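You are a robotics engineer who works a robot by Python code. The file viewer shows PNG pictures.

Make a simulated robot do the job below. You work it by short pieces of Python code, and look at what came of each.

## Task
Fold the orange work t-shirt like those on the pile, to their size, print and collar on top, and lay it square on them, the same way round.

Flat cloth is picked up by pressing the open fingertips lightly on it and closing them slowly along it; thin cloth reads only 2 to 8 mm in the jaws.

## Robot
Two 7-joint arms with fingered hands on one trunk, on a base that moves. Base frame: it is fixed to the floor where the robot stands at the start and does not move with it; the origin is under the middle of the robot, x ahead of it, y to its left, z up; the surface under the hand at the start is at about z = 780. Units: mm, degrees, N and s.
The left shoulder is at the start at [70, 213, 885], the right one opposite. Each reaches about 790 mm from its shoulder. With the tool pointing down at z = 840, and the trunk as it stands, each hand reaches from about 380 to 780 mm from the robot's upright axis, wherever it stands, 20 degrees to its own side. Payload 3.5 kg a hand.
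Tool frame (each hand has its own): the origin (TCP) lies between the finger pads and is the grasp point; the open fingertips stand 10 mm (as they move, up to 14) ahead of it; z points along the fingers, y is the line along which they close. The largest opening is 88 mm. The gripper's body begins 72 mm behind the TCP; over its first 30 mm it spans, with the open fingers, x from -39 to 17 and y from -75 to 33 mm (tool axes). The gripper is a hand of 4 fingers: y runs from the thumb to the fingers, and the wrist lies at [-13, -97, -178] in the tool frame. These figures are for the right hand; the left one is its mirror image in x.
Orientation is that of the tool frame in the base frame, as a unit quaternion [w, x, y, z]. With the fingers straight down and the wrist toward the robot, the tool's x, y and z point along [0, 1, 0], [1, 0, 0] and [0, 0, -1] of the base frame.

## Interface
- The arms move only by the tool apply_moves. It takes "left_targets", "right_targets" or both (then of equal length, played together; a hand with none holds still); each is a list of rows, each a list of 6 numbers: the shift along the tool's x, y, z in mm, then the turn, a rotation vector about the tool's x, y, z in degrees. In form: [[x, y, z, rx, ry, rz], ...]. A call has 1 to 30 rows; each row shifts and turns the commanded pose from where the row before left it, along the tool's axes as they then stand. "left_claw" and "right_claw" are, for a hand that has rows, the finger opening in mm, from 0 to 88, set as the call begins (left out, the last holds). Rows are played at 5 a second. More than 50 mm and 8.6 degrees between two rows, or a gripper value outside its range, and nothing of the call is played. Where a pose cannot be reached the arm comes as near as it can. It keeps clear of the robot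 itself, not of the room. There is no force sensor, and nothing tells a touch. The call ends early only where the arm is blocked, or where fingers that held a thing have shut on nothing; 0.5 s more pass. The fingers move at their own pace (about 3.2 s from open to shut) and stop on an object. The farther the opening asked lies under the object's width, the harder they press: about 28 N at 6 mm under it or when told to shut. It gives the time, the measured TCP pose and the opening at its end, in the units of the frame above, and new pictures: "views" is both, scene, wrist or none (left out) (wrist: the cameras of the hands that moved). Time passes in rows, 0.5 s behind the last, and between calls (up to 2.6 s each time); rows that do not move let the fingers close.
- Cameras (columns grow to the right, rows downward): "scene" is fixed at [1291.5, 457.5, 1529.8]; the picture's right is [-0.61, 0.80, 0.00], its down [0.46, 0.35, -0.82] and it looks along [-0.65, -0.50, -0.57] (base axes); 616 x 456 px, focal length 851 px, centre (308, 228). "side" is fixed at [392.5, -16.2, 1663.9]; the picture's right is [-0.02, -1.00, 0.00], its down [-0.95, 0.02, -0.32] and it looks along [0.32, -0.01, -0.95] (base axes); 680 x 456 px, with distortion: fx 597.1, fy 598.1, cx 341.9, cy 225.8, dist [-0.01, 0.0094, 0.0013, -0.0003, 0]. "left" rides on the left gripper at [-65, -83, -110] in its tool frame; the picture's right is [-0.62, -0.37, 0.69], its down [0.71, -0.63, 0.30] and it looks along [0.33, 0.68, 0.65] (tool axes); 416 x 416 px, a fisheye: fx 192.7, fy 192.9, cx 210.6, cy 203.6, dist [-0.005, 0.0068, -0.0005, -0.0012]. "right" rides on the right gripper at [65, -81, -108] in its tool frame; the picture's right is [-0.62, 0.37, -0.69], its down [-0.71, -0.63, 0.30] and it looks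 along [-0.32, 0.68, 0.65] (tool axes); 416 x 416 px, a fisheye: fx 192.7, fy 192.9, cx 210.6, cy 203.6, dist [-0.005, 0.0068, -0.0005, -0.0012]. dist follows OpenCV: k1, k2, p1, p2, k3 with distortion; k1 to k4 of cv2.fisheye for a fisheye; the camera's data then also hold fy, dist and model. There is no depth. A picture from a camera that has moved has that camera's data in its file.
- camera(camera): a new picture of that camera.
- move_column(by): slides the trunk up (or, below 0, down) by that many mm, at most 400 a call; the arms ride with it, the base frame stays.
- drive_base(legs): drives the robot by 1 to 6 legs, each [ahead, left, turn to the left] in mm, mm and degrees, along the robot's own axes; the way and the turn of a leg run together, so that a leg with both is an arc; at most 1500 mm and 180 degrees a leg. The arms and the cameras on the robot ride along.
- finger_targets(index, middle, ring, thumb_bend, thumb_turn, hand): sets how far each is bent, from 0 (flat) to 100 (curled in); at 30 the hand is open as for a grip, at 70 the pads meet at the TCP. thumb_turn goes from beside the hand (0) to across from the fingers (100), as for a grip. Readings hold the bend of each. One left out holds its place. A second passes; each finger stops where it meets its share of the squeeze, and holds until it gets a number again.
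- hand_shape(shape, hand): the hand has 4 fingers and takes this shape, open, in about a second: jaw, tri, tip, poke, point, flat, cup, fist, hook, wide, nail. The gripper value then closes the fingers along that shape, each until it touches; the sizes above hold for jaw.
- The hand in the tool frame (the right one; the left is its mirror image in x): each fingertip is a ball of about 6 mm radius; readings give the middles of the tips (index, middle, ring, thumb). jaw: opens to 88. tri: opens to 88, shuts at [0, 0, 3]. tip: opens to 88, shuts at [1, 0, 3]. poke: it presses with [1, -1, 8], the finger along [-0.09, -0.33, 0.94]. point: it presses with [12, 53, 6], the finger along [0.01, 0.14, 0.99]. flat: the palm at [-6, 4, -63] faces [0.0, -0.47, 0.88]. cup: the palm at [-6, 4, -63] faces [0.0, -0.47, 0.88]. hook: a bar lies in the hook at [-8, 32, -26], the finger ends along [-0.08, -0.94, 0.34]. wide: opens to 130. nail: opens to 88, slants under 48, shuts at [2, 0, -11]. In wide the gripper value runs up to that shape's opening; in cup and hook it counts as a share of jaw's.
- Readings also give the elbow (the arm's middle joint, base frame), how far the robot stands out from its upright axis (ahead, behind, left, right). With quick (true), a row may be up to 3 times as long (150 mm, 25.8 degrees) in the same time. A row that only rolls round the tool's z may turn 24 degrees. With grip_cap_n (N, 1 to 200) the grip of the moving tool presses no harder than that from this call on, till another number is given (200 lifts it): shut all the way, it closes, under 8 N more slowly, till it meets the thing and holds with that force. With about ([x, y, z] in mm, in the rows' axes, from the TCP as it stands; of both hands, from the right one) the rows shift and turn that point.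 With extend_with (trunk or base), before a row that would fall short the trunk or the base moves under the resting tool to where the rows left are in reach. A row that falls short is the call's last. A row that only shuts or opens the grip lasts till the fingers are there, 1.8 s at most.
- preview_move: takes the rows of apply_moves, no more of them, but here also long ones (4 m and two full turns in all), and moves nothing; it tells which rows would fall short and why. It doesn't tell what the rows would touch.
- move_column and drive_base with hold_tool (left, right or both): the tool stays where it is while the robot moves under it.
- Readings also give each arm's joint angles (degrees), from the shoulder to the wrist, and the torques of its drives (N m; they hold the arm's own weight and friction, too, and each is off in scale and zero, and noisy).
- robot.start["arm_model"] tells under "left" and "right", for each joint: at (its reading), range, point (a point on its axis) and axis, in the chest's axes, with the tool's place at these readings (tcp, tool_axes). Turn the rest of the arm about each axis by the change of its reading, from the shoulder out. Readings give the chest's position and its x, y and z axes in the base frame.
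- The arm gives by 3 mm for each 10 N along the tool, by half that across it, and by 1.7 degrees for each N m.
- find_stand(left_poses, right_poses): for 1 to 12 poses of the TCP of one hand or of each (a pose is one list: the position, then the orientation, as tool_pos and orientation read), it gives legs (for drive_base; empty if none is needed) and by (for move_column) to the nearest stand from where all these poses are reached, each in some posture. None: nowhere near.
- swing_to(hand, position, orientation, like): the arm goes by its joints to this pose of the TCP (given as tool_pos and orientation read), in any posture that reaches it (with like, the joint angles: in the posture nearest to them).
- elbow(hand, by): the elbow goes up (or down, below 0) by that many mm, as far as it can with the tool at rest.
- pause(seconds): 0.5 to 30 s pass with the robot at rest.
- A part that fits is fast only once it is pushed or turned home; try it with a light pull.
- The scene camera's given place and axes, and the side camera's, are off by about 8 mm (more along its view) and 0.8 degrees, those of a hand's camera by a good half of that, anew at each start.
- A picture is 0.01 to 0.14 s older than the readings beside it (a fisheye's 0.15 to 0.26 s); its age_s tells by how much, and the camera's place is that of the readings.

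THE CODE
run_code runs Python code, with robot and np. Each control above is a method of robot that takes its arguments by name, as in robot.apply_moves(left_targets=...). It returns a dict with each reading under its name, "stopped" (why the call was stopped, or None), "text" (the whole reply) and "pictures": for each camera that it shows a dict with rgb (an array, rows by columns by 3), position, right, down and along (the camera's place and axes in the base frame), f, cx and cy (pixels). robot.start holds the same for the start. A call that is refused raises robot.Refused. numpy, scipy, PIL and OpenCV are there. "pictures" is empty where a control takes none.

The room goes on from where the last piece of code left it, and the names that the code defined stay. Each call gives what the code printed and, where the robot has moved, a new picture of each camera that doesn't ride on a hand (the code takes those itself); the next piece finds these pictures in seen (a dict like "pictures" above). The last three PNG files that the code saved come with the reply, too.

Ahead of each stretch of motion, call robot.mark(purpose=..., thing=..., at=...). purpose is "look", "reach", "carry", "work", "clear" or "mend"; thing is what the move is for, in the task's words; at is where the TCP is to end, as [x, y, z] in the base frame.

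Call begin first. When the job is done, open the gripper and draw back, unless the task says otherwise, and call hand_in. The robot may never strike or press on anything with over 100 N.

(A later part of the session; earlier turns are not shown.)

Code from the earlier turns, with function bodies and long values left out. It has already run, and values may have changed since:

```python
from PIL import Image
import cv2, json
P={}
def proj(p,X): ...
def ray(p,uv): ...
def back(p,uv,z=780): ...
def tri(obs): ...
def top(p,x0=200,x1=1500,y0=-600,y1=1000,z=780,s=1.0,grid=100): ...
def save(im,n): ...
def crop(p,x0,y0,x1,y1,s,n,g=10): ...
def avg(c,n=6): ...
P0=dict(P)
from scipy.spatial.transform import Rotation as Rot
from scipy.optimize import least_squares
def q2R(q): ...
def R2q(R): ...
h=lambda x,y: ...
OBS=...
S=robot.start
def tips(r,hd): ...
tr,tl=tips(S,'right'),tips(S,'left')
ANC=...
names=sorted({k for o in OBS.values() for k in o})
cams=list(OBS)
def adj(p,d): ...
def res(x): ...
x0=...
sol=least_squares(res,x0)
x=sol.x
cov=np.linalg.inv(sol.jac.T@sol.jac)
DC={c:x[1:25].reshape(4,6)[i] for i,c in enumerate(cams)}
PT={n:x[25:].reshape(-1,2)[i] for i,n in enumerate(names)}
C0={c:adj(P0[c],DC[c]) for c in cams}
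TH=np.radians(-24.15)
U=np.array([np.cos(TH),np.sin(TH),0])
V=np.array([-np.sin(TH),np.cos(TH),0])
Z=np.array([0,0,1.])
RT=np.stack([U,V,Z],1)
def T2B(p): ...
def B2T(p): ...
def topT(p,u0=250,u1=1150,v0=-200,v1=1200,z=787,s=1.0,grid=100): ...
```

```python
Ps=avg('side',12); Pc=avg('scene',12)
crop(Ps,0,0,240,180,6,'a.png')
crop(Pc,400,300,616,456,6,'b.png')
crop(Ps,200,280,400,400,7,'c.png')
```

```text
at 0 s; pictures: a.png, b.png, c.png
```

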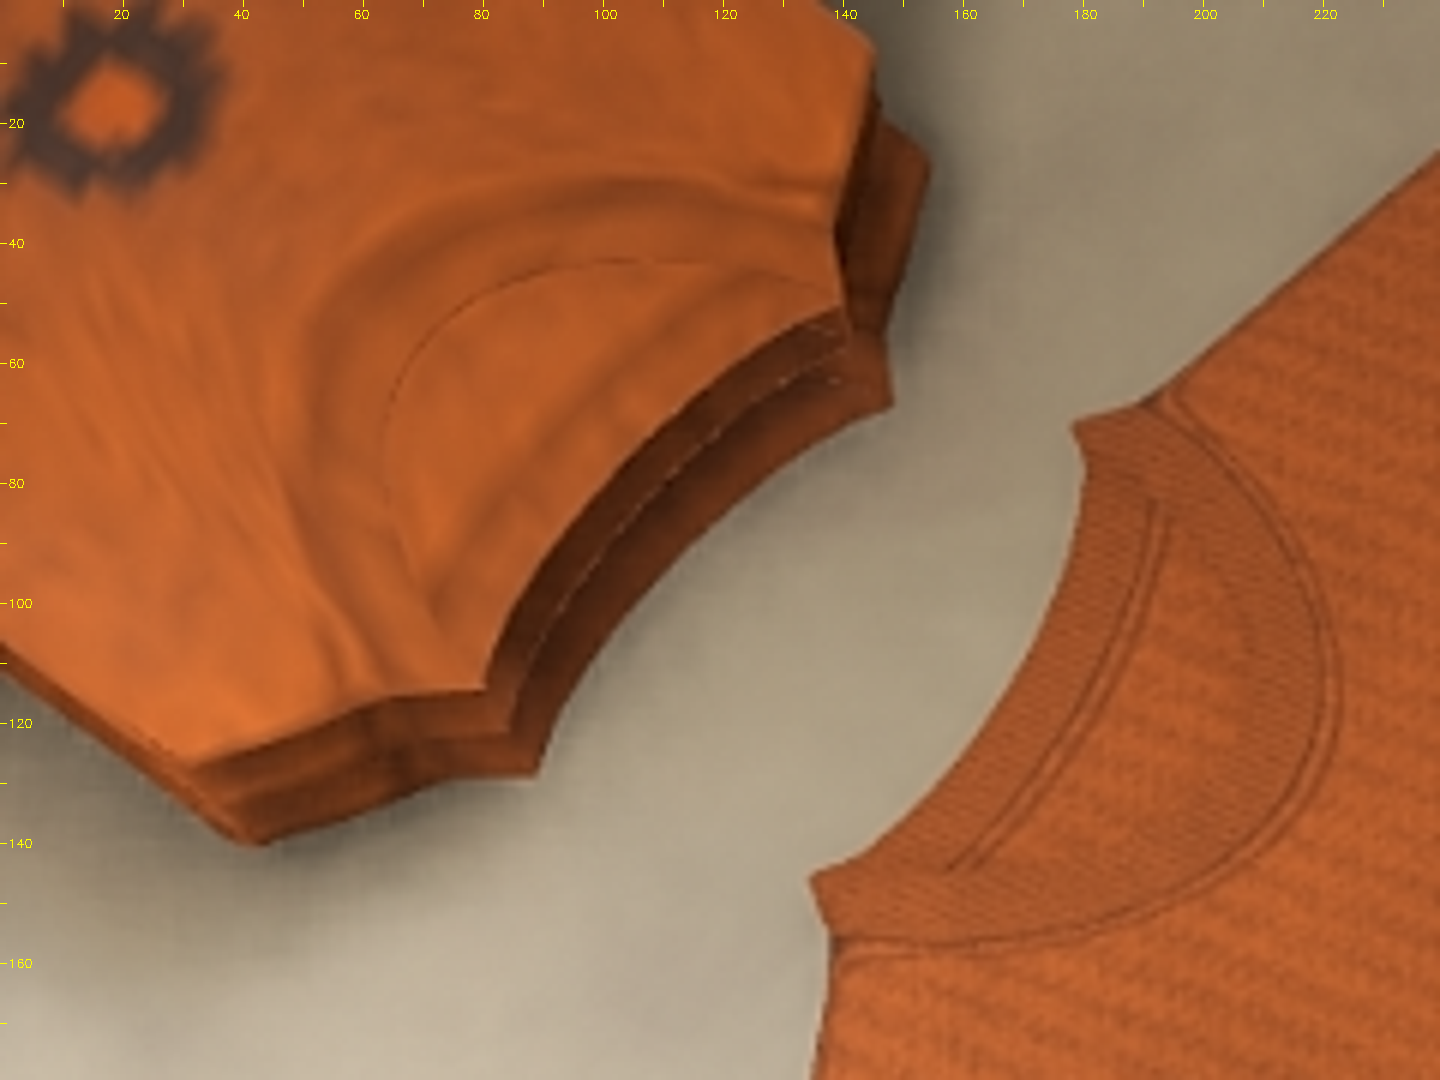

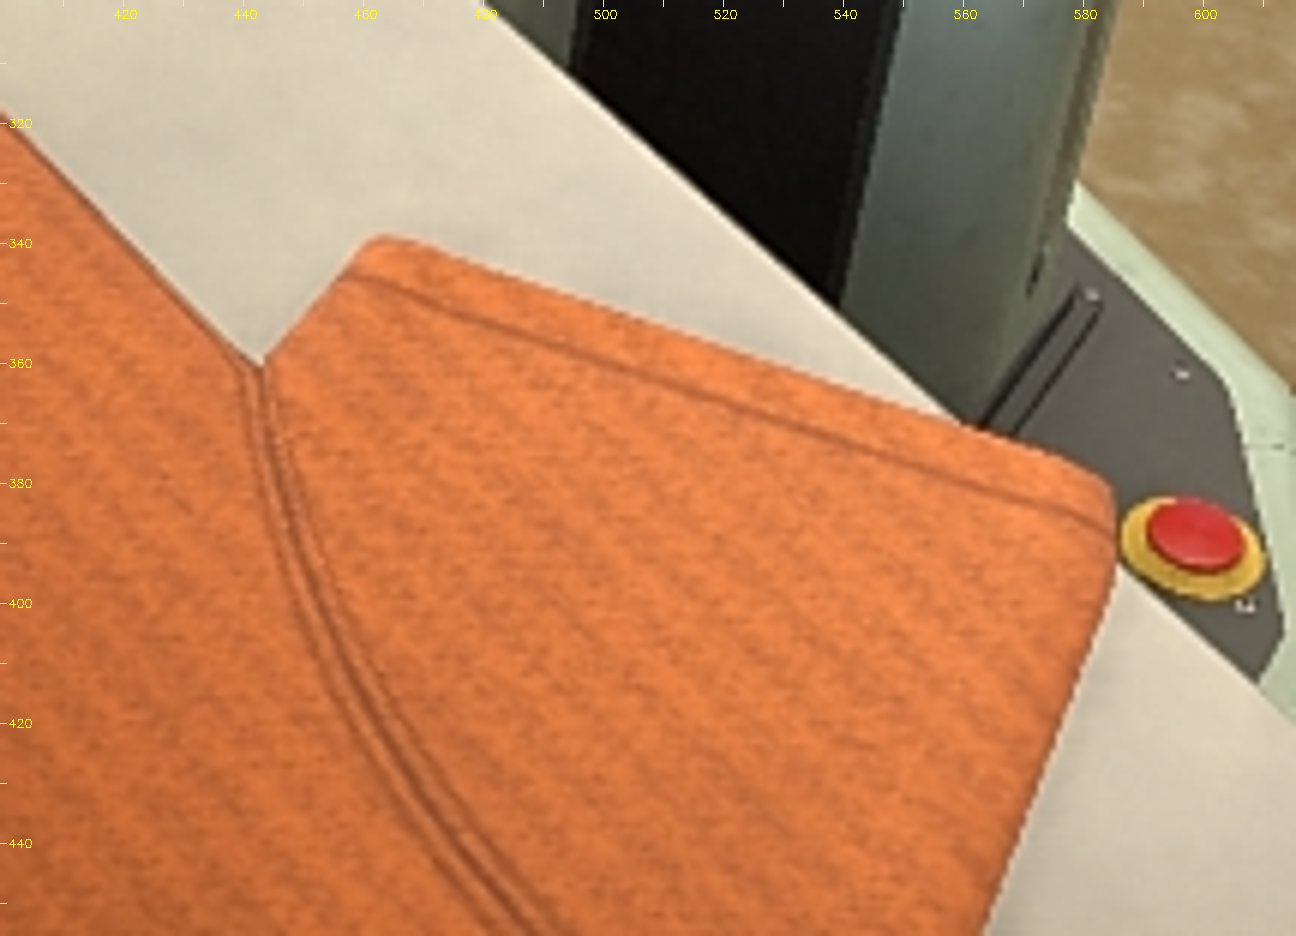

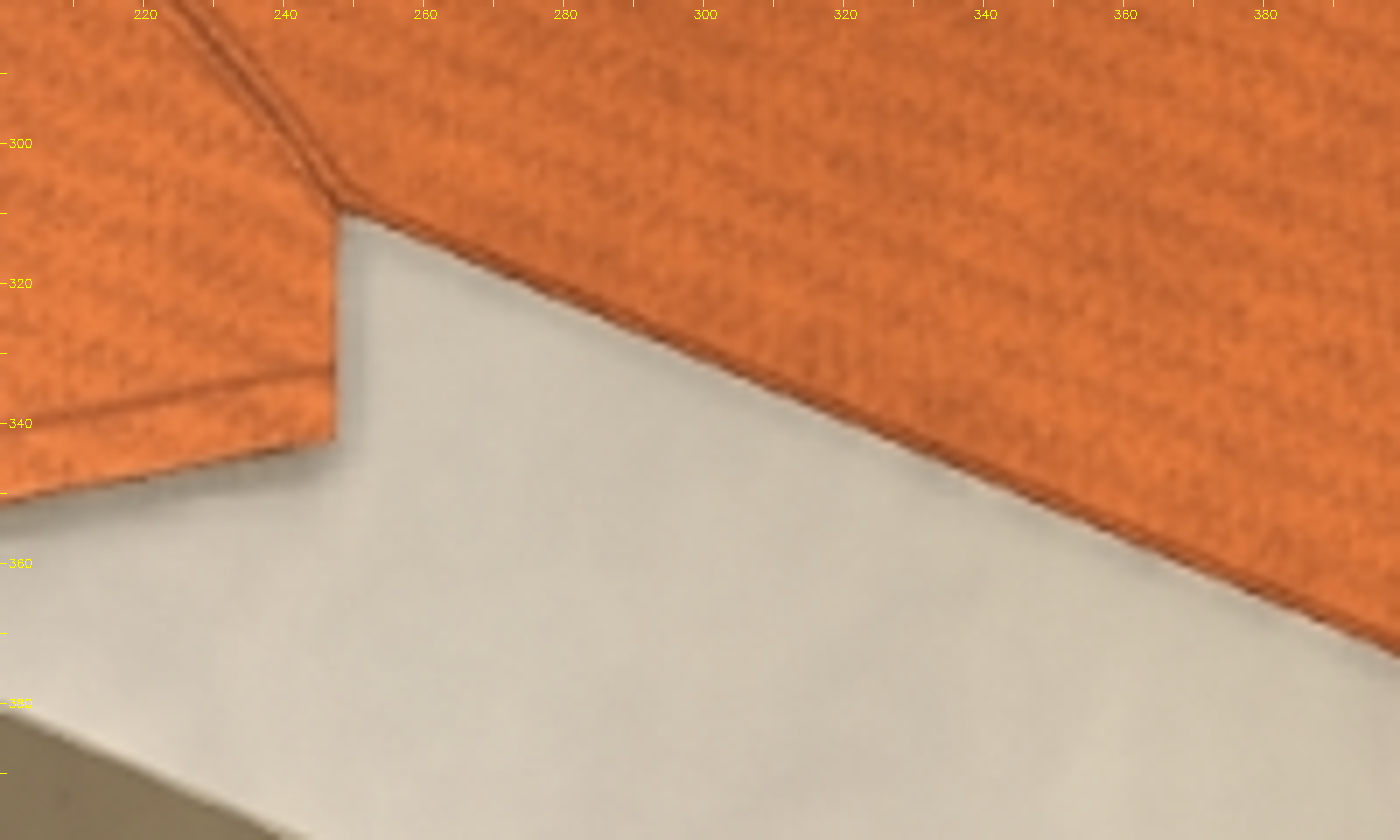

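```python
import time, os, shutil, importlib.util
print(os.cpu_count(), shutil.which('gcc'), importlib.util.find_spec('numba'))
AM=S['arm_model']
def rodr(a,t):
    K=np.array([[0,-a[2],a[1]],[a[2],0,-a[0]],[-a[1],a[0],0]]); return np.eye(3)+np.sin(t)*K+(1-np.cos(t))*K@K
ARM={}
for hd in('left','right'):
    m=AM[hd]; ax=np.array(m['axis']); ax/=np.linalg.norm(ax,axis=1,keepdims=True)
    ARM[hd]=dict(ax=ax,pt=np.array(m['point']),at=np.array(m['at']),lo=np.array(m['range'])[:,0],hi=np.array(m['range'])[:,1],tcp=np.array(m['tcp']),R=np.array(m['tool_axes']).T)
def fk(hd,q,full=False):
    a=ARM[hd]; R=np.eye(3); t=np.zeros(3); pts=[];axs=[]
    for i in range(7):
        pts.append(R@a['pt'][i]+t); axs.append(R@a['ax'][i])
        Ri=rodr(a['ax'][i],np.radians(q[i]-a['at'][i])); t=t+R@(a['pt'][i]-Ri@a['pt'][i]); R=R@Ri
    p=R@a['tcp']+t; Rr=R@a['R']
    return (p,Rr,np.array(pts),np.array(axs)) if full else (p,Rr)
def ik(hd,p,R,q0=None,it=60,mar=2):
    a=ARM[hd]; q=np.array(a['at'] if q0 is None else q0,float); lo=a['lo']+mar; hi=a['hi']-mar; q=np.clip(q,lo,hi)
    for k in range(it):
        pp,RR,pts,axs=fk(hd,q,True)
        e=np.r_[p-pp,200*Rot.from_matrix(R@RR.T).as_rotvec()]
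        if np.linalg.norm(e)<0.3: break
        J=np.vstack([np.cross(axs,pp-pts).T,200*axs.T]); free=np.ones(7,bool)
        for j in range(3):
            Jf=J*free; dq=np.degrees(Jf.T@np.linalg.solve(Jf@Jf.T+100*np.eye(6),e))
            bad=((q<=lo)&(dq<0))|((q>=hi)&(dq>0))
            if not bad.any(): break
            free&=~bad
        dq*=min(1,15/max(abs(dq).max(),1e-9)); q=np.clip(q+dq,lo,hi)
    return q,np.linalg.norm(e)
for hd in ARM:
    pt=ARM[hd]['pt']; print(hd,np.linalg.norm(pt[3]-pt[1]),np.linalg.norm(pt[5]-pt[3]),np.linalg.norm(ARM[hd]['tcp']-pt[5]),ARM[hd]['R'].T@(pt[5]-ARM[hd]['tcp']),ARM[hd]['R'].T@(pt[6]-ARM[hd]['tcp']))
    q=ARM[hd]['at'].copy()
    for e in (2,10,20,30,45): 
        q[3]=e; f=fk(hd,q,True); print(e,np.linalg.norm(f[2][5]-f[2][1]).round())
# chest geometry: intersect rays with y planes
c=C0['scene']
def backy(p,uv,y):
    d=ray(p,uv)[0];o=p['position'];return (o+d*(y-o[1])/d[1]).round()
def backx(p,uv,x):
    d=ray(p,uv)[0];o=p['position'];return (o+d*(x-o[0])/d[0]).round()
for x in (60,80,100,120,140): print(x,[backx(c,h(*uv),x) for uv in [(955,207),(938,335),(1090,390),(1100,445),(910,375)]])
for x in (-60,-30,0,30,60): print('col',x,[backx(c,h(*uv),x) for uv in [(990,612),(1100,590),(963,590),(1150,600)]])
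print('neck',backy(c,h(1085,140),0))
```

```text
2 None None
left 296.5094770829425 243.04086076213605 202.9156967807074 [  12.59     -96.95461 -177.80203] [  12.6292   -63.77128 -133.90872]
2 531.0
10 533.0
20 533.0
30 528.0
45 513.0
right 296.43842530954043 252.05001487799998 202.90416457037054 [ -12.57442  -96.90288 -177.83524] [ -12.55074  -63.80354 -133.9266 ]
2 541.0
10 543.0
20 542.0
30 537.0
45 522.0
60 [array([  60., -102.,  876.]), array([  60., -103.,  749.]), array([ 60.,  43., 746.]), array([ 60.,  61., 697.]), array([  60., -126.,  698.])]
80 [array([ 80., -93., 887.]), array([ 80., -94., 762.]), array([ 80.,  50., 759.]), array([ 80.,  67., 710.]), array([  80., -116.,  712.])]
100 [array([100., -84., 898.]), array([100., -85., 775.]), array([100.,  56., 772.]), array([100.,  73., 724.]), array([ 100., -107.,  725.])]
120 [array([120., -75., 909.]), array([120., -76., 787.]), array([120.,  63., 785.]), array([120.,  80., 737.]), array([120., -97., 739.])]
140 [array([140., -66., 919.]), array([140., -67., 800.]), array([140.,  70., 798.]), array([140.,  86., 751.]), array([140., -88., 753.])]
col -60 [array([-60., -59., 367.]), array([-60.,  50., 451.]), array([-60., -93., 380.]), array([-60., 100., 462.])]
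col -30 [array([-30., -48., 393.]), array([-30.,  59., 475.]), array([-30., -81., 406.]), array([-30., 108., 486.])]
col 0 [array([  0., -36., 419.]), array([  0.,  68., 499.]), array([  0., -68., 432.]), array([  0., 116., 510.])]
col 30 [array([ 30., -25., 445.]), array([ 30.,  77., 523.]), array([ 30., -56., 457.]), array([ 30., 124., 534.])]
col 60 [array([ 60., -14., 471.]), array([ 60.,  86., 547.]), array([ 60., -44., 483.]), array([ 60., 132., 558.])]
neck [ 56.   0. 964.]
at 0 s; pictures: none, as the robot has not moved
```

```python
def Rz(a): return Rot.from_euler('z',a,degrees=True).as_matrix()
def toolR(yaw=0,tilt=0,roll=0):
    t=np.radians(tilt)
    R=np.array([[0,1,0],[np.cos(t),0,np.sin(t)],[np.sin(t),0,-np.cos(t)]]).T
    return Rz(yaw)@Rot.from_euler('x',roll,degrees=True).as_matrix()@R   # table frame
rng=np.random.default_rng(0)
def reach(hd,stand,p,R,q0=None,tries=6):
    u,v,phi,dz=stand; Rb=Rz(phi)
    pc=Rb.T@(np.array(p,float)-[u,v,885+dz])-[7,0,0]*np.array(0); Rc=Rb.T@R
    best=None
    for k in range(tries):
        a=ARM[hd]; s=(a['at'] if q0 is None else q0)+(0 if k==0 else rng.normal(0,25,7))
        q,e=ik(hd,pc,Rc,s)
        if best is None or e<best[1]: best=(q,e)
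        if e<0.5: break
    return best
for stand in [(200,262,0,100),(200,262,0,200),(240,262,0,150),(240,262,0,250)]:
    print(stand)
    for hd,v in(('left',560),('right',-36)):
        q=None; out=[]
        for u,z,t in[(855,860,0),(855,792,0),(720,930,0),(590,1045,0),(845,805,-20),(563,792,0),(690,1030,10),(810,1045,15),(575,805,35)]:
            q,e=reach(hd,stand,(u,v,z),toolR(0,t),q); out.append(round(e)); 
            if hd=='left': print('   ',u,z,t,q.round(),round(e))
        print(hd,out)
```

```text
(200, 262, 0, 100)
    855 860 0 [123.  34.  46.  69.  45. -12. -48.] 0
    855 792 0 [116.  35.  46.  72.  39.  -5. -47.] 0
    720 930 0 [148.  52.  48. 105.  63.  -6. -40.] 0
    590 1045 0 [168.  56.  57. 113.  82. -23. -39.] 30
    845 805 -20 [109.  15.  35.  33.  54. -44. -57.] 0
    563 792 0 [ 93.  85. 104. 142.  80.  14. -35.] 17
    690 1030 10 [149.  58.  71. 107.  80.  -4. -42.] 0
    810 1045 15 [138.  45.  68.  80.  65.  -2. -54.] 0
    575 805 35 [ -41.  125.  137.  142.  -82.   21. -108.] 50
left [0, 0, 0, 30, 0, 17, 0, 0, 50]
right [0, 0, 0, 15, 0, 17, 0, 0, 50]
(200, 262, 0, 200)
    855 860 0 [112.  36.  45.  72.  36.  -3. -47.] 0
    855 792 0 [103.  35.  45.  69.  29.   1. -48.] 0
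    720 930 0 [137.  56.  45. 111.  53.   7. -39.] 0
    590 1045 0 [168.  68.  52. 132.  81. -11. -29.] 0
    845 805 -20 [ 99.  17.  37.  36.  44. -35. -52.] 0
    563 792 0 [124.  87.  38. 141.  49.  40. -51.] 0
    690 1030 10 [146.  65.  59. 121.  69.   8. -37.] 0
    810 1045 15 [134.  51.  59.  94.  53.   8. -48.] 0
    575 805 35 [ 131.  110.  -12.  141.  -48.   28. -143.] 0
left [0, 0, 0, 0, 0, 0, 0, 0, 0]
right [0, 0, 0, 2, 0, 0, 0, 0, 0]
(240, 262, 0, 150)
    855 860 0 [123.  42.  46.  85.  43.  -1. -45.] 0
    855 792 0 [115.  42.  44.  85.  36.   5. -46.] 0
    720 930 0 [148.  60.  46. 119.  63.   2. -36.] 0
    590 1045 0 [168.  64.  58. 129.  82. -20. -30.] 42
    845 805 -20 [112.  28.  44.  61.  52. -24. -51.] 0
    563 792 0 [116.  -7. -65. 142. -82.  20. -45.] 36
    690 1030 10 [166. -20. -50. 126. -52.  -7.  -8.] 0
    810 1045 15 [153. -15. -44. 102. -46.  -3.   7.] 0
    575 805 35 [ 125.   81.  -34.  142.  -82.   11. -133.] 42
left [0, 0, 0, 42, 0, 36, 0, 0, 42]
right [0, 0, 0, 23, 0, 37, 0, 0, 42]
(240, 262, 0, 250)
    855 860 0 [110.  42.  44.  84.  32.   7. -46.] 0
    855 792 0 [100.  39.  43.  78.  24.  10. -48.] 0
    720 930 0 [134.  63.  41. 121.  51.  17. -39.] 0
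    590 1045 0 [168. -16. -52. 142. -45. -10. -25.] 13
    845 805 -20 [104.   1. -28.  60. -31. -23.  14.] 0
    563 792 0 [111.  21. -33. 141. -66.  48. -69.] 0
    690 1030 10 [149. -19. -52. 134. -57.  14. -17.] 0
    810 1045 15 [139. -18. -48. 109. -49.  15.   4.] 0
    575 805 35 [  18.   77.   73.  134.  -82.   19. -145.] 0
left [0, 0, 0, 13, 0, 0, 0, 0, 0]
right [0, 0, 0, 13, 0, 0, 0, 0, 0]
at 0 s; pictures: none, as the robot has not moved
```

```python
for stand in [(150,262,0,200),(170,262,0,200),(170,262,0,250)]:
    print(stand)
    for hd,v in(('left',560),('right',-36)):
        q=None; out=[]
        for u,z,t in[(855,860,0),(855,792,0),(720,930,0),(590,1045,0),(845,805,-10),(845,805,-18),(563,792,0),(690,1030,10),(810,1045,15),(575,805,25)]:
            q,e=reach(hd,stand,(u,v,z),toolR(0,t),q); out.append(round(e)); 
            if hd=='left': print('   ',u,z,t,q.round(),round(e))
        print(hd,out)
print('mid-line grips')
for stand in [(170,400,-45,200),(200,420,-60,220),(240,400,-45,250),(240,400,-30,250)]:
    print(stand,[ (lambda r:(r[0].round().tolist(),round(r[1])))(reach(hd,stand,(u,272,z),toolR(-90,0))) for hd,u in(('left',815),('right',604)) for z in(792,)])
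    print('  up',[ (lambda r:(r[0].round().tolist(),round(r[1])))(reach(hd,stand[:3]+(390,),(u,272,z),toolR(-90,0))) for hd,u in(('left',815),('right',604)) for z in(1200,)])
print('pile')
a=np.array([.216,.976]); b=np.array([.976,-.216]); cc=np.array([707,701.])
for stand in [(260,400,70,200),(280,400,65,200),(280,400,75,150),(300,400,70,150)]:
  for t in (20,35):
    print(stand,t,[ (lambda r:(r[0].round().tolist(),round(r[1])))(reach(hd,stand,(*(cc+a*335+b*s),850),toolR(77.5+dy,t))) for hd,s,dy in(('left',-105,-15),('right',105,-10))])
```

```text
(150, 262, 0, 200)
    855 860 0 [105.  25.  45.  49.  34. -15. -50.] 0
    855 792 0 [ 96.  24.  45.  44.  28. -12. -50.] 0
    720 930 0 [130.  49.  46.  98.  49.   3. -43.] 0
    590 1045 0 [160.  61.  51. 122.  74.  -8. -34.] 0
    845 805 -10 [ 92.  13.  37.  23.  35. -35. -50.] 0
    845 805 -18 [ 92.  10.   3.  19.   0. -53. -11.] 11
    563 792 0 [137.  27. -13. 132. -10.  33. -34.] 0
    690 1030 10 [165.  13. -10. 113.  -3.  -4. -16.] 0
    810 1045 15 [146.  13.  -4.  84.  -3. -10. -13.] 0
    575 805 25 [ 119.   59.   -9.  136.  -61.   48. -104.] 0
left [0, 0, 0, 0, 0, 11, 0, 0, 0, 0]
right [0, 0, 0, 0, 0, 11, 0, 0, 0, 0]
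(170, 262, 0, 200)
    855 860 0 [108.  30.  45.  59.  35.  -9. -49.] 0
    855 792 0 [ 99.  29.  45.  56.  28.  -6. -49.] 0
    720 930 0 [133.  52.  45. 104.  50.   5. -41.] 0
    590 1045 0 [164.  64.  51. 126.  76.  -9. -32.] 0
    845 805 -10 [ 99.  21.  42.  42.  37. -23. -50.] 0
    845 805 -18 [ 89.   9.  21.  14.  29. -52. -40.] 0
    563 792 0 [ 64.  83. 103. 135.  55.  38. -51.] 0
    690 1030 10 [114.  64.  97. 112.  81.  14. -44.] 0
    810 1045 15 [109.  50.  94.  82.  66.  17. -63.] 0
    575 805 25 [  65.   89.   61.  140.  -36.   44. -117.] 0
left [0, 0, 0, 0, 0, 0, 0, 0, 0, 0]
right [0, 0, 0, 0, 0, 0, 0, 0, 0, 0]
(170, 262, 0, 250)
    855 860 0 [102.  29.  45.  57.  30.  -7. -49.] 0
    855 792 0 [ 92.  26.  45.  50.  23.  -6. -49.] 0
    720 930 0 [127.  52.  44. 104.  44.  10. -42.] 0
    590 1045 0 [159.  68.  48. 131.  73.  -1. -31.] 0
    845 805 -10 [ 92.  19.  42.  36.  32. -22. -49.] 0
    845 805 -18 [ 83.  10.   5.  11.   0. -53. -11.] 1
    563 792 0 [124.  27. -15. 130. -22.  41. -41.] 0
    690 1030 10 [160.  10. -16. 120. -10.   6. -17.] 0
    810 1045 15 [145.  10. -10.  93.  -9.   0. -11.] 0
    575 805 25 [  96.   54.   -2.  130.  -82.   46. -115.] 0
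left [0, 0, 0, 0, 0, 1, 0, 0, 0, 0]
right [0, 0, 0, 0, 0, 1, 0, 0, 0, 0]
mid-line grips
(170, 400, -45, 200) [([110.0, 57.0, 40.0, 78.0, 21.0, -28.0, -99.0], 0), ([93.0, -21.0, 79.0, 77.0, 82.0, 17.0, 49.0], 104)]
  up [([138.0, 53.0, 42.0, 74.0, 50.0, -43.0, -101.0], 0), ([137.0, -21.0, 83.0, 81.0, 82.0, -21.0, 52.0], 96)]
(200, 420, -60, 220) [([141.0, 85.0, 16.0, 93.0, 32.0, -17.0, -108.0], 0), ([37.0, -21.0, 100.0, 84.0, 7.0, 108.0, -66.0], 75)]
  up [([164.0, 78.0, 38.0, 87.0, 77.0, -26.0, -108.0], 0), ([168.0, -21.0, 74.0, 98.0, 40.0, -35.0, 69.0], 120)]
(240, 400, -45, 250) [([107.0, 61.0, 38.0, 94.0, 16.0, -13.0, -98.0], 0), ([90.0, -21.0, 71.0, 86.0, 82.0, 16.0, 60.0], 87)]
  up [([145.0, 61.0, 46.0, 95.0, 55.0, -32.0, -92.0], 0), ([146.0, -21.0, 83.0, 91.0, 82.0, -31.0, 59.0], 65)]
(240, 400, -30, 250) [([98.0, 37.0, 47.0, 79.0, 15.0, -19.0, -95.0], 0), ([99.0, -21.0, 61.0, 88.0, 82.0, -1.0, 77.0], 50)]
  up [([130.0, 38.0, 53.0, 82.0, 40.0, -39.0, -87.0], 0), ([150.0, -21.0, 70.0, 92.0, 82.0, -43.0, 64.0], 31)]
pile
(260, 400, 70, 200) 20 [([72.0, -21.0, 121.0, 20.0, 5.0, 37.0, -117.0], 58), ([86.0, 20.0, 29.0, 14.0, 0.0, -19.0, -33.0], 3)]
(260, 400, 70, 200) 35 [([72.0, -21.0, 94.0, 20.0, -2.0, 32.0, -96.0], 41), ([90.0, 8.0, -40.0, 35.0, -17.0, 23.0, 31.0], 0)]
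(280, 400, 65, 200) 20 [([77.0, -21.0, 132.0, 4.0, 0.0, 34.0, -129.0], 46), ([90.0, 14.0, 23.0, 23.0, 0.0, -13.0, -28.0], 8)]
(280, 400, 65, 200) 35 [([73.0, -21.0, 94.0, 13.0, 0.0, 31.0, -94.0], 5), ([90.0, 4.0, -30.0, 31.0, -15.0, 18.0, 23.0], 0)]
(280, 400, 75, 150) 20 [([76.0, -21.0, 119.0, 27.0, 12.0, 40.0, -112.0], 59), ([102.0, 10.0, -47.0, 42.0, -32.0, 7.0, 30.0], 0)]
(280, 400, 75, 150) 35 [([78.0, -21.0, 94.0, 27.0, 5.0, 35.0, -92.0], 39), ([103.0, 5.0, -44.0, 58.0, -22.0, 31.0, 27.0], 0)]
(300, 400, 70, 150) 20 [([80.0, -21.0, 120.0, 18.0, 17.0, 39.0, -110.0], 24), ([101.0, 2.0, -46.0, 40.0, -30.0, 5.0, 33.0], 0)]
(300, 400, 70, 150) 35 [([77.0, -21.0, 101.0, 21.0, 3.0, 36.0, -100.0], 1), ([102.0, -3.0, -42.0, 57.0, -19.0, 29.0, 30.0], 0)]
at 0 s; pictures: none, as the robot has not moved
```

```python
def reachg(hd,stand,p,R,n=10,q0=None):
    u,v,phi,dz=stand; Rb=Rz(phi); a=ARM[hd]
    pc=Rb.T@(np.array(p,float)-[u,v,885+dz]); Rc=Rb.T@R; best=None
    for k in range(n):
        s=(a['at'] if q0 is None else q0) if k==0 else np.array([rng.uniform(40,160),rng.uniform(-20,80),rng.uniform(-90,90),rng.uniform(30,120),rng.uniform(-70,70),rng.uniform(-80,80),rng.uniform(-150,150)])
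        q,e=ik(hd,pc,Rc,s,it=40)
        if best is None or e<best[1]: best=(q,e)
        if e<0.5: break
    return best
t0=time.time()
for stand in [(u,v,phi,250) for u in(170,240) for v in(300,410) for phi in(-20,-10,0,15)]:
    o=[]
    for hd,u,yaw in(('left',815,-90),('right',604,-90),('right',604,-65)):
        q,e=reachg(hd,stand,(u,272,792),toolR(yaw,0),n=6); o.append((q.round().astype(int).tolist(),round(e)))
    print(stand,o)
print(time.time()-t0)
```

```text
(170, 300, -20, 250) [([91, 25, 46, 50, 13, -44, -102], 0), ([94, -21, 65, 74, 82, 0, 73], 78), ([42, -16, 106, 73, -6, 113, -75], 18)]
(170, 300, -10, 250) [([78, 0, 39, 11, 3, -64, -92], 0), ([98, -21, 56, 74, 82, -11, 80], 48), ([98, -21, 57, 80, 82, 3, 64], 31)]
(170, 300, 0, 250) [([84, -6, 38, 24, 0, -54, -89], 30), ([100, -21, 47, 74, 82, -22, 86], 17), ([101, -21, 49, 83, 82, -7, 74], 4)]
(170, 300, 15, 250) [([81, -21, 30, 20, -13, -49, -80], 75), ([114, -21, 23, 95, 50, -37, 112], 0), ([116, -21, 27, 105, 53, -19, 98], 0)]
(170, 410, -20, 250) [([82, 4, 45, 22, 11, -52, -93], 0), ([98, -21, 53, 73, 82, -7, 70], 30), ([98, -21, 54, 79, 82, 7, 55], 7)]
(170, 410, -10, 250) [([78, -11, 36, 9, 0, -57, -81], 29), ([101, -21, 43, 75, 81, -18, 77], 0), ([109, -21, 38, 93, 67, -5, 72], 0)]
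(170, 410, 0, 250) [([84, -16, 37, 24, -1, -46, -80], 58), ([113, -21, 24, 95, 54, -28, 98], 0), ([117, -21, 25, 106, 51, -9, 86], 0)]
(170, 410, 15, 250) [([54, -21, 145, 37, 46, 30, 170], 125), ([119, -19, 6, 112, 29, -25, 116], 0), ([120, -20, 8, 121, 33, -5, 101], 0)]
(240, 300, -20, 250) [([98, 36, 46, 78, 15, -26, -102], 0), ([98, -21, 65, 89, 82, -5, 87], 69), ([97, -21, 65, 94, 82, 9, 69], 56)]
(240, 300, -10, 250) [([94, 19, 48, 64, 15, -33, -101], 0), ([101, -21, 59, 89, 82, -14, 95], 41), ([101, -21, 59, 97, 82, 0, 80], 33)]
(240, 300, 0, 250) [([89, 0, 48, 45, 15, -43, -101], 0), ([102, -21, 52, 90, 82, -21, 102], 11), ([103, -21, 53, 100, 82, -7, 90], 9)]
(240, 300, 15, 250) [([83, -21, 44, 25, 13, -52, -102], 27), ([116, -21, 32, 108, 51, -32, 124], 0), ([115, -21, 38, 116, 60, -15, 110], 0)]
(240, 410, -20, 250) [([93, 18, 49, 64, 15, -26, -93], 0), ([102, -21, 54, 91, 82, -9, 86], 18), ([102, -21, 54, 99, 82, 5, 73], 6)]
(240, 410, -10, 250) [([89, 0, 49, 45, 15, -37, -93], 0), ([108, -21, 44, 98, 73, -18, 97], 0), ([111, -21, 43, 110, 71, -2, 87], 0)]
(240, 410, 0, 250) [([79, -21, 32, 15, -1, -53, -78], 7), ([117, -21, 31, 111, 52, -22, 112], 0), ([117, -21, 33, 120, 57, -3, 99], 0)]
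(240, 410, 15, 250) [([80, -21, 68, 35, 32, -32, -118], 77), ([122, -20, 14, 125, 31, -18, 126], 0), ([120, -21, 19, 133, 42, 1, 114], 0)]
1.2913382053375244
at 0 s; pictures: none, as the robot has not moved
```

```python
LAST=dict(S); CMD={}
def sync(r,hands=('left','right')):
    for hd in hands: CMD[hd]=(B2T(r[hd+'_tool_pos']),RT.T@q2R(r[hd+'_orientation']))
def standT(r):
    x,y,hh=r['robot x, y, heading']; p=B2T([x,y,0]); return np.array([p[0],p[1],hh+24.15,r['chest position'][2]-885])
def show(r):
    global LAST; LAST=r
    print('t',r['time_s'],'stopped',r['stopped'],'stand',standT(r).round(1))
    for hd in('left','right'):
        p=B2T(r[hd+'_tool_pos']); R=RT.T@q2R(r[hd+'_orientation'])
        e=(p-CMD[hd][0]).round(1) if hd in CMD else None
        ea=np.degrees(Rot.from_matrix(R@CMD[hd][1].T).as_rotvec()).round(1) if hd in CMD else None
        print(' ',hd,p.round(1),'err',e,ea,'open',r[hd+'_opening'],'bend',r[hd+'_bend'],'\n     q',r[hd+'_joint angles'],'tq',r[hd+'_joint torques'])
def leg_to(cur,tgt):
    d=Rz(-cur[2])[:2,:2]@(np.array(tgt[:2])-cur[:2]); th=tgt[2]-cur[2]; t=np.radians(th)/2
    v=Rz(-th/2)[:2,:2]@d/(np.sinc(t/np.pi)); return [float(v[0]),float(v[1]),float(th)]
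robot.mark(purpose='reach',thing='orange work t-shirt, far fold line',at=T2B([858,560,792]).tolist())
r=robot.move_column(by=210); show(r)
lg=leg_to(standT(r),(172,262,0)); print(lg)
r=robot.drive_base(legs=[lg]); sync(r); show(r); print(r['text'])
```

```text
t 3.1 stopped None stand [ -5.3  -1.8  24.3 209.8]
  left [ 313.7  345.6 1252.5] err None None open 87.6 bend [30.0, 30.0, 30.0, 30.0, 97.0] 
     q [169.9, 27.8, 59.5, 89.4, 83.0, -36.8, -35.9] tq [7.3, -2.84, 2.5, -3.73, -0.42, 0.27, 0.02]
  right [ 560.8    4.3 1262.8] err None None open 87.6 bend [30.0, 30.0, 30.0, 30.0, 97.0] 
     q [160.7, -13.6, -48.2, 65.2, -74.9, -42.6, 44.8] tq [10.13, 0.82, -2.93, -5.18, 0.41, 0.33, 0.07]
[230.7008562413374, 222.173607326996, -24.349999999999998]
t 5.7 stopped None stand [ 1.713e+02  2.566e+02 -2.000e-01  2.097e+02]
  left [ 602.   446.  1251.9] err [0. 0. 0.] [0. 0. 0.] open 87.6 bend [30.0, 30.0, 30.0, 30.0, 97.0] 
     q [169.9, 27.8, 59.5, 89.5, 83.0, -36.8, -35.9] tq [7.64, -2.38, 2.87, -3.18, -0.4, 0.24, 0.12]
  right [ 685.7   33.  1263. ] err [0. 0. 0.] [0. 0. 0.] open 87.6 bend [30.0, 30.0, 30.0, 30.0, 97.0] 
     q [160.7, -13.5, -48.1, 65.1, -74.9, -42.7, 44.9] tq [10.12, -0.16, -3.53, -4.54, 0.45, 0.48, 0.01]
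time_s: 5.7
left_tool_pos: [731.8, 160.7, 1251.9]
left_orientation: [0.003, 0.84, 0.543, -0.001]
left_opening: 87.6
left_shape: jaw
left_bend: [30.0, 30.0, 30.0, 30.0, 97.0]
left_fingertips: [[-4.9, 48.9, 1.9], [9.2, 50.0, 2.5], [23.1, 50.4, 0.4], [0.2, -49.5, 1.1]]
left_joint angles: [169.9, 27.8, 59.5, 89.5, 83.0, -36.8, -35.9]
left_joint torques: [7.64, -2.38, 2.87, -3.18, -0.4, 0.24, 0.12]
left_elbow: [520.1, 411.0, 1360.9]
right_tool_pos: [639.2, -250.4, 1263.0]
right_orientation: [0.001, 0.841, 0.542, 0.001]
right_opening: 87.6
right_shape: jaw
right_bend: [30.0, 30.0, 30.0, 30.0, 97.0]
right_fingertips: [[5.9, 49.3, 1.7], [-8.9, 49.7, 3.3], [-23.4, 50.3, 0.4], [1.1, -49.4, 1.3]]
right_joint angles: [160.7, -13.5, -48.1, 65.1, -74.9, -42.7, 44.9]
right_joint torques: [10.12, -0.16, -3.53, -4.54, 0.45, 0.48, 0.01]
right_elbow: [362.8, -59.0, 1363.9]
trunk travel left (down, up): [-658.0, 182.0]
robot x, y, heading: [261.3, 164.0, -24.4]
stands out: [580.0, 260.0, 410.0, 330.0]
chest position: [267.2, 166.8, 1094.7]
chest axes: [[0.91, -0.4147, -0.0034], [0.4147, 0.91, -0.001], [0.0035, -0.0005, 1.0]]
at 6 s; pictures: scene, side
```

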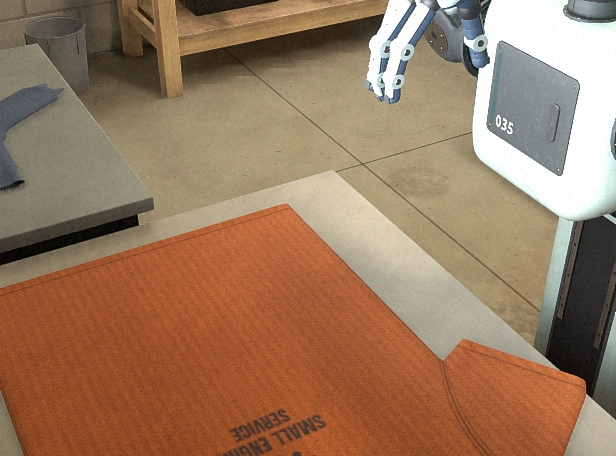

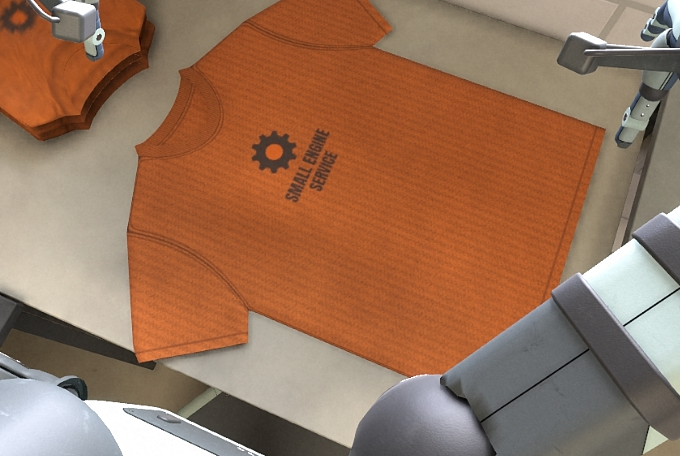

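```python
P1={c:avg(c) for c in('left','right')}
save(np.hstack([np.array(Image.fromarray(P1[c]['rgb']).resize((832,832),Image.BICUBIC)) for c in P1]),'a.png')
save(topT(P1['left'],250,1150,-200,1300),'b.png')
save(topT(P1['right'],250,1150,-200,1300),'c.png')
```

```text
at 6 s; pictures: a.png, b.png, c.png
```

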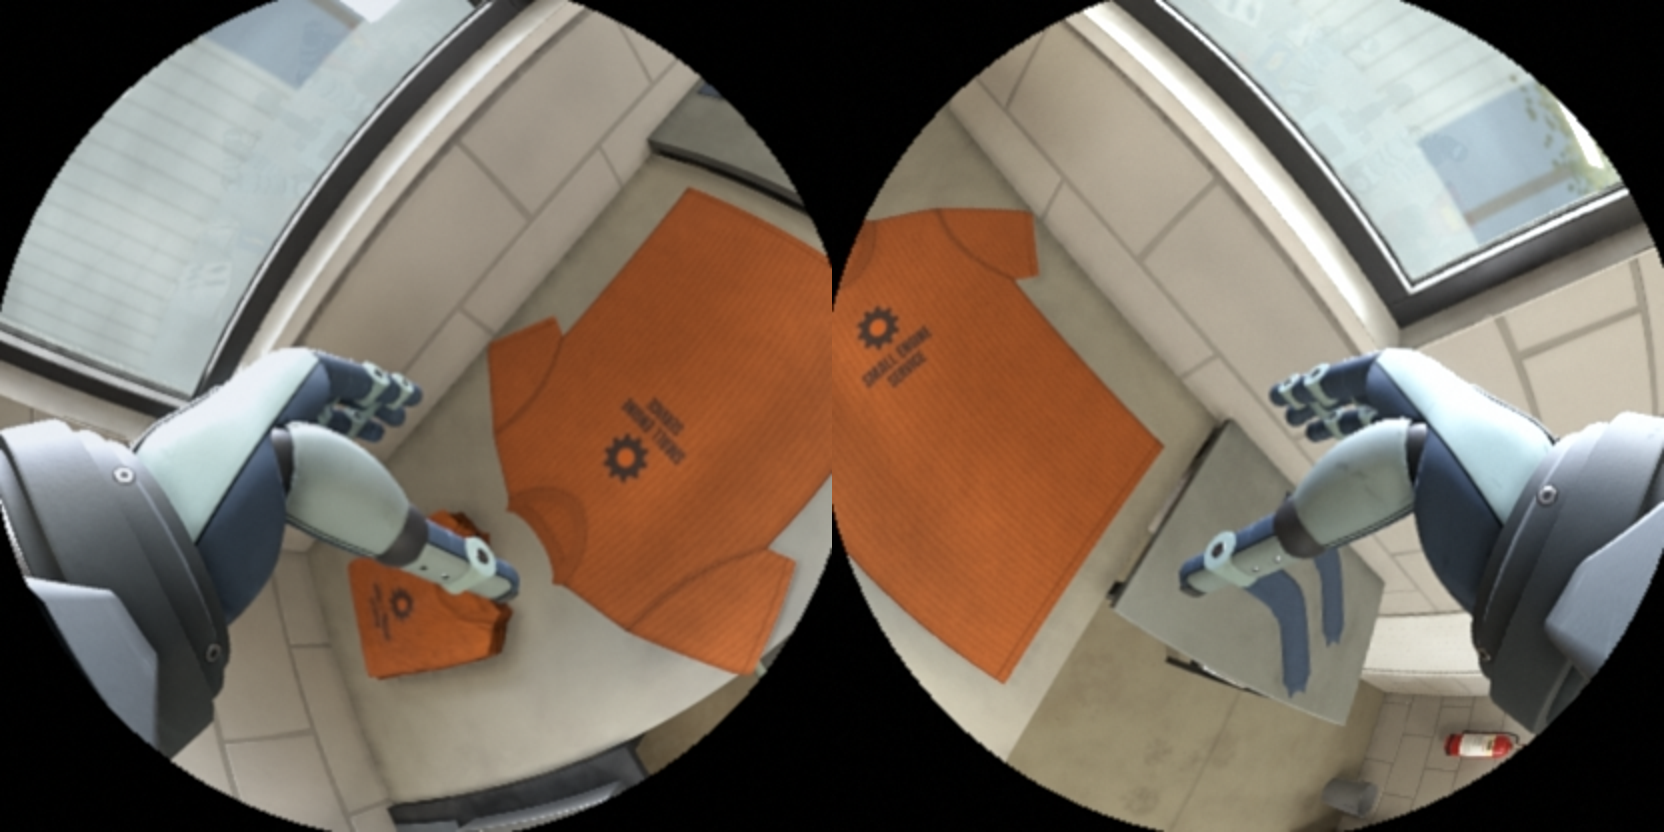

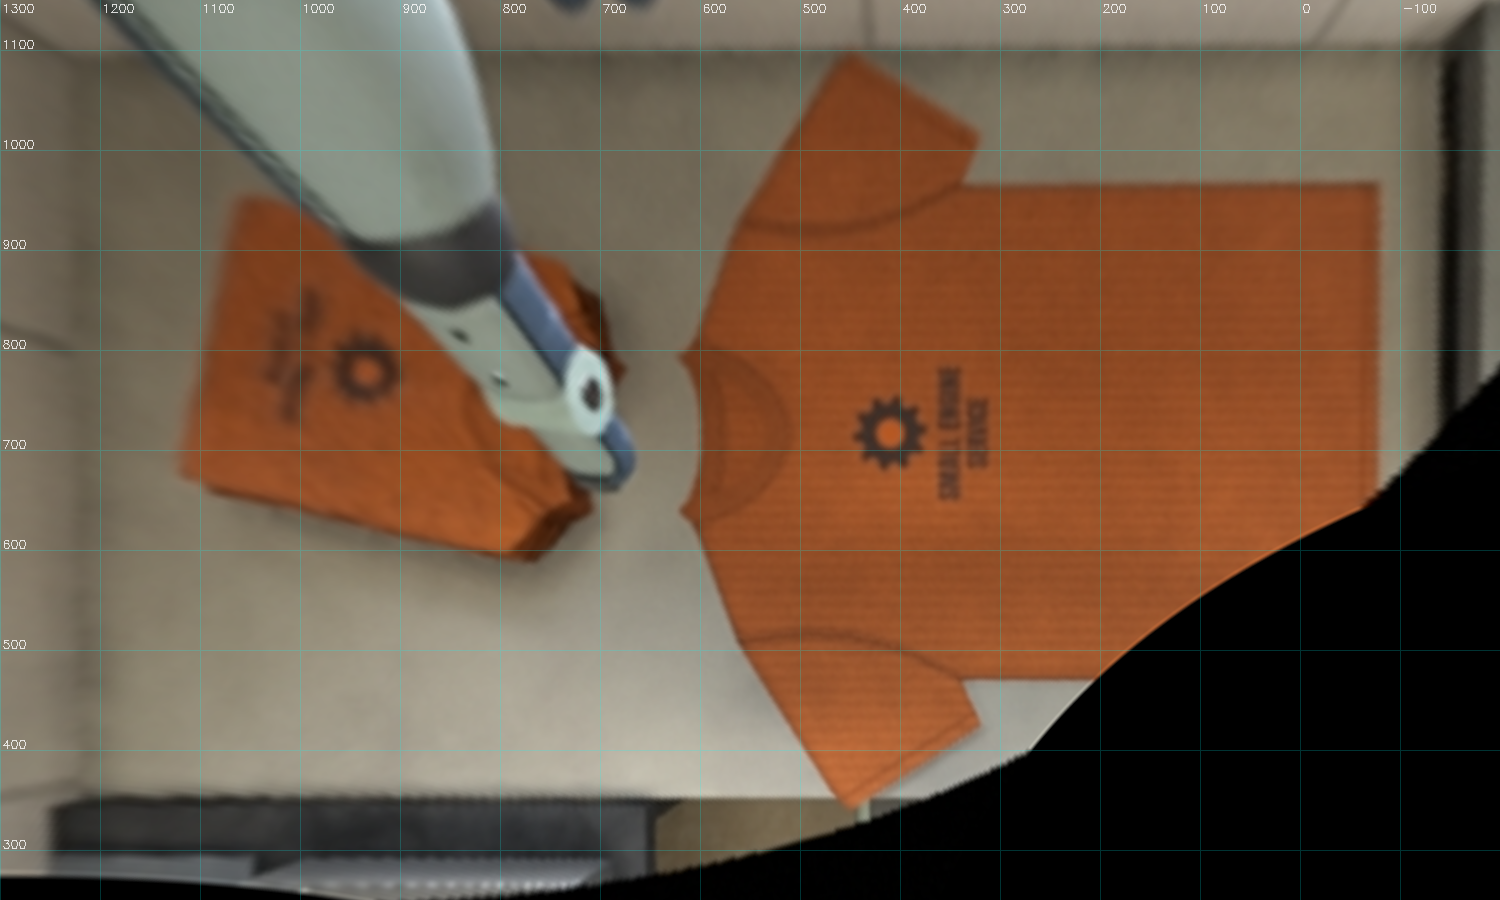

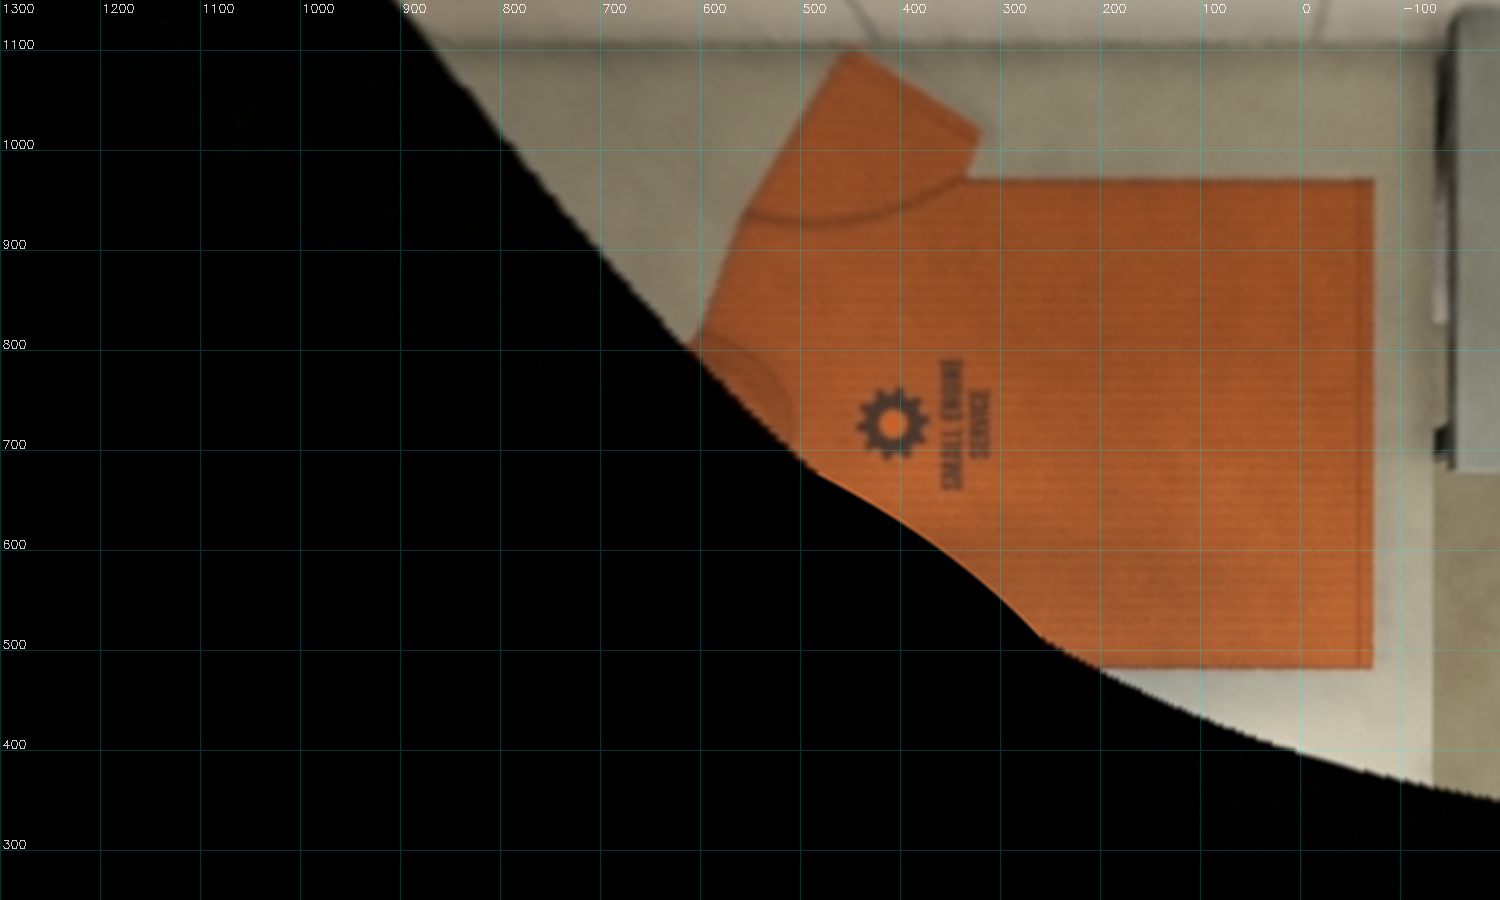

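```python
from scipy.spatial.transform import Slerp
from scipy.interpolate import PchipInterpolator, CubicSpline
def ease(n,e0=True,e1=True):
    t=np.linspace(0,1,1001); r=0.25
    w=np.ones_like(t)
    if e0: w*=np.clip(0.15+0.85*t/r,0,1)
    if e1: w*=np.clip(0.15+0.85*(1-t)/r,0,1)
    s=np.cumsum(w); s=(s-s[0])/(s[-1]-s[0]); return np.interp(np.arange(1,n+1)/n,t,s)
def path(hd,wps,n,knots=None,e0=True,e1=True,start=None):
    p0,R0=start or CMD[hd]; ps=np.array([p0]+[w[0] for w in wps],float); Rs=Rot.from_matrix([R0]+[w[1] for w in wps])
    if knots is None:
        k=np.r_[0,np.cumsum(np.linalg.norm(np.diff(ps,axis=0),axis=1)+1e-3)]; k/=k[-1]
    else: k=np.array(knots,float)
    s=np.clip(ease(n,e0,e1),0,1); f=PchipInterpolator(k,ps); sl=Slerp(k,Rs)
    return [(f(t),sl(t).as_matrix()) for t in s]
def rows(hd,poses):
    p,R=CMD[hd]; out=[]
    for p2,R2 in poses:
        out.append([*(R.T@(np.array(p2)-p)),*np.degrees(Rot.from_matrix(R.T@R2).as_rotvec())]); p,R=np.array(p2,float),R2
    return [[float(x) for x in r] for r in out]
def prev(**tr):
    kw={hd+'_targets':rows(hd,ps) for hd,ps in tr.items()}
    for k,v in kw.items():
        v=np.array(v); print(k,len(v),'max step',np.linalg.norm(v[:,:3],axis=1).max().round(1),np.linalg.norm(v[:,3:],axis=1).max().round(1))
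    r=robot.preview_move(**kw); print(r['text'][:900]); return r
def go(left=None,right=None,quiet=False,**kw):
    for hd,ps in(('left',left),('right',right)):
        if ps is not None: kw[hd+'_targets']=rows(hd,ps)
    r=robot.apply_moves(**kw)
    for hd,ps in(('left',left),('right',right)):
        if ps is not None: CMD[hd]=(np.array(ps[-1][0],float),ps[-1][1])
    global LAST; LAST=r
    if not quiet or r['stopped']: show(r)
    return r
R0=toolR(0,0)
L=path('left',[((800,535,990),R0),((858,556,850),R0)],16); Rr=path('right',[((820,-22,990),R0),((860,-36,850),R0)],16)
prev(left=L,right=Rr)
```

```text
left_targets 16 max step 39.8 0.0
right_targets 16 max step 36.4 0.0
every row is in reach
left fingertips at the last pose, as now bent (base frame): [[1051.0, 131.0, 850.0], [1058.0, 143.0, 849.0], [1063.0, 156.0, 852.0], [963.0, 176.0, 851.0]]
right fingertips at the last pose, as now bent (base frame): [[815.0, -400.0, 849.0], [810.0, -413.0, 848.0], [804.0, -426.0, 851.0], [722.0, -364.0, 850.0]]
at 6 s; pictures: scene, side
```

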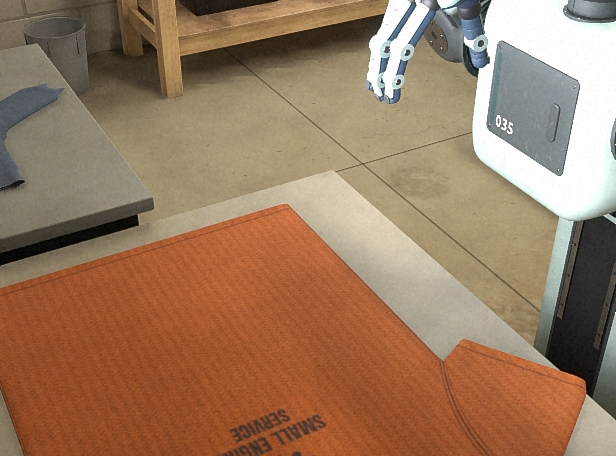

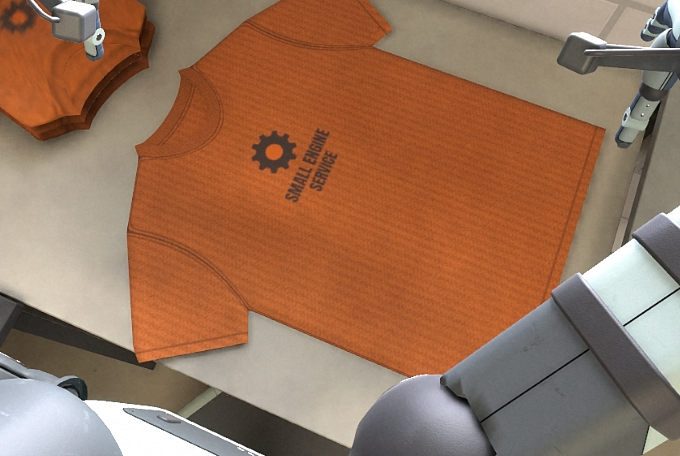

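```python
r=go(L,Rr,left_claw=52,right_claw=52)
print(r['left_fingertips'],r['right_fingertips'])
P2={c:avg(c) for c in('left','right','side','scene')}; R2=r
def both(P,n='a.png'): save(np.hstack([np.array(Image.fromarray(P[c]['rgb']).resize((832,832),Image.BICUBIC)) for c in ('left','right')]),n)
both(P2)
save(topT(P2['left'],400,1150,-200,1100,z=785),'b.png')
save(topT(P2['right'],400,1150,-200,700,z=785),'c.png')
```

```text
t 9.8 stopped None stand [ 1.714e+02  2.566e+02 -2.000e-01  2.099e+02]
  left [857.4 555.  851.9] err [-0.6 -1.   1.9] [0.  0.  0.2] open 51.2 bend [47.0, 47.0, 47.0, 46.0, 99.0] 
     q [109.2, 30.1, 40.8, 63.1, 30.8, -7.4, -44.8] tq [16.74, -1.67, 3.8, -2.55, -0.56, 0.24, 0.05]
  right [858.5 -36.  850.6] err [-1.5 -0.   0.6] [0.2 0.  0.1] open 51.0 bend [47.0, 46.0, 46.0, 47.0, 100.0] 
     q [107.6, -5.4, -42.5, 59.2, -38.3, -4.3, 25.1] tq [17.91, -0.89, -4.44, -3.99, 0.28, 0.52, 0.06]
[[-5.0, 32.4, 2.7], [9.7, 32.1, 3.3], [22.8, 32.2, 0.3], [0.0, -32.2, 3.3]] [[5.5, 32.2, 2.9], [-8.5, 32.4, 3.0], [-22.9, 32.3, -0.6], [0.4, -31.9, 2.5]]
at 10 s; pictures: scene, side, a.png, b.png, c.png
```

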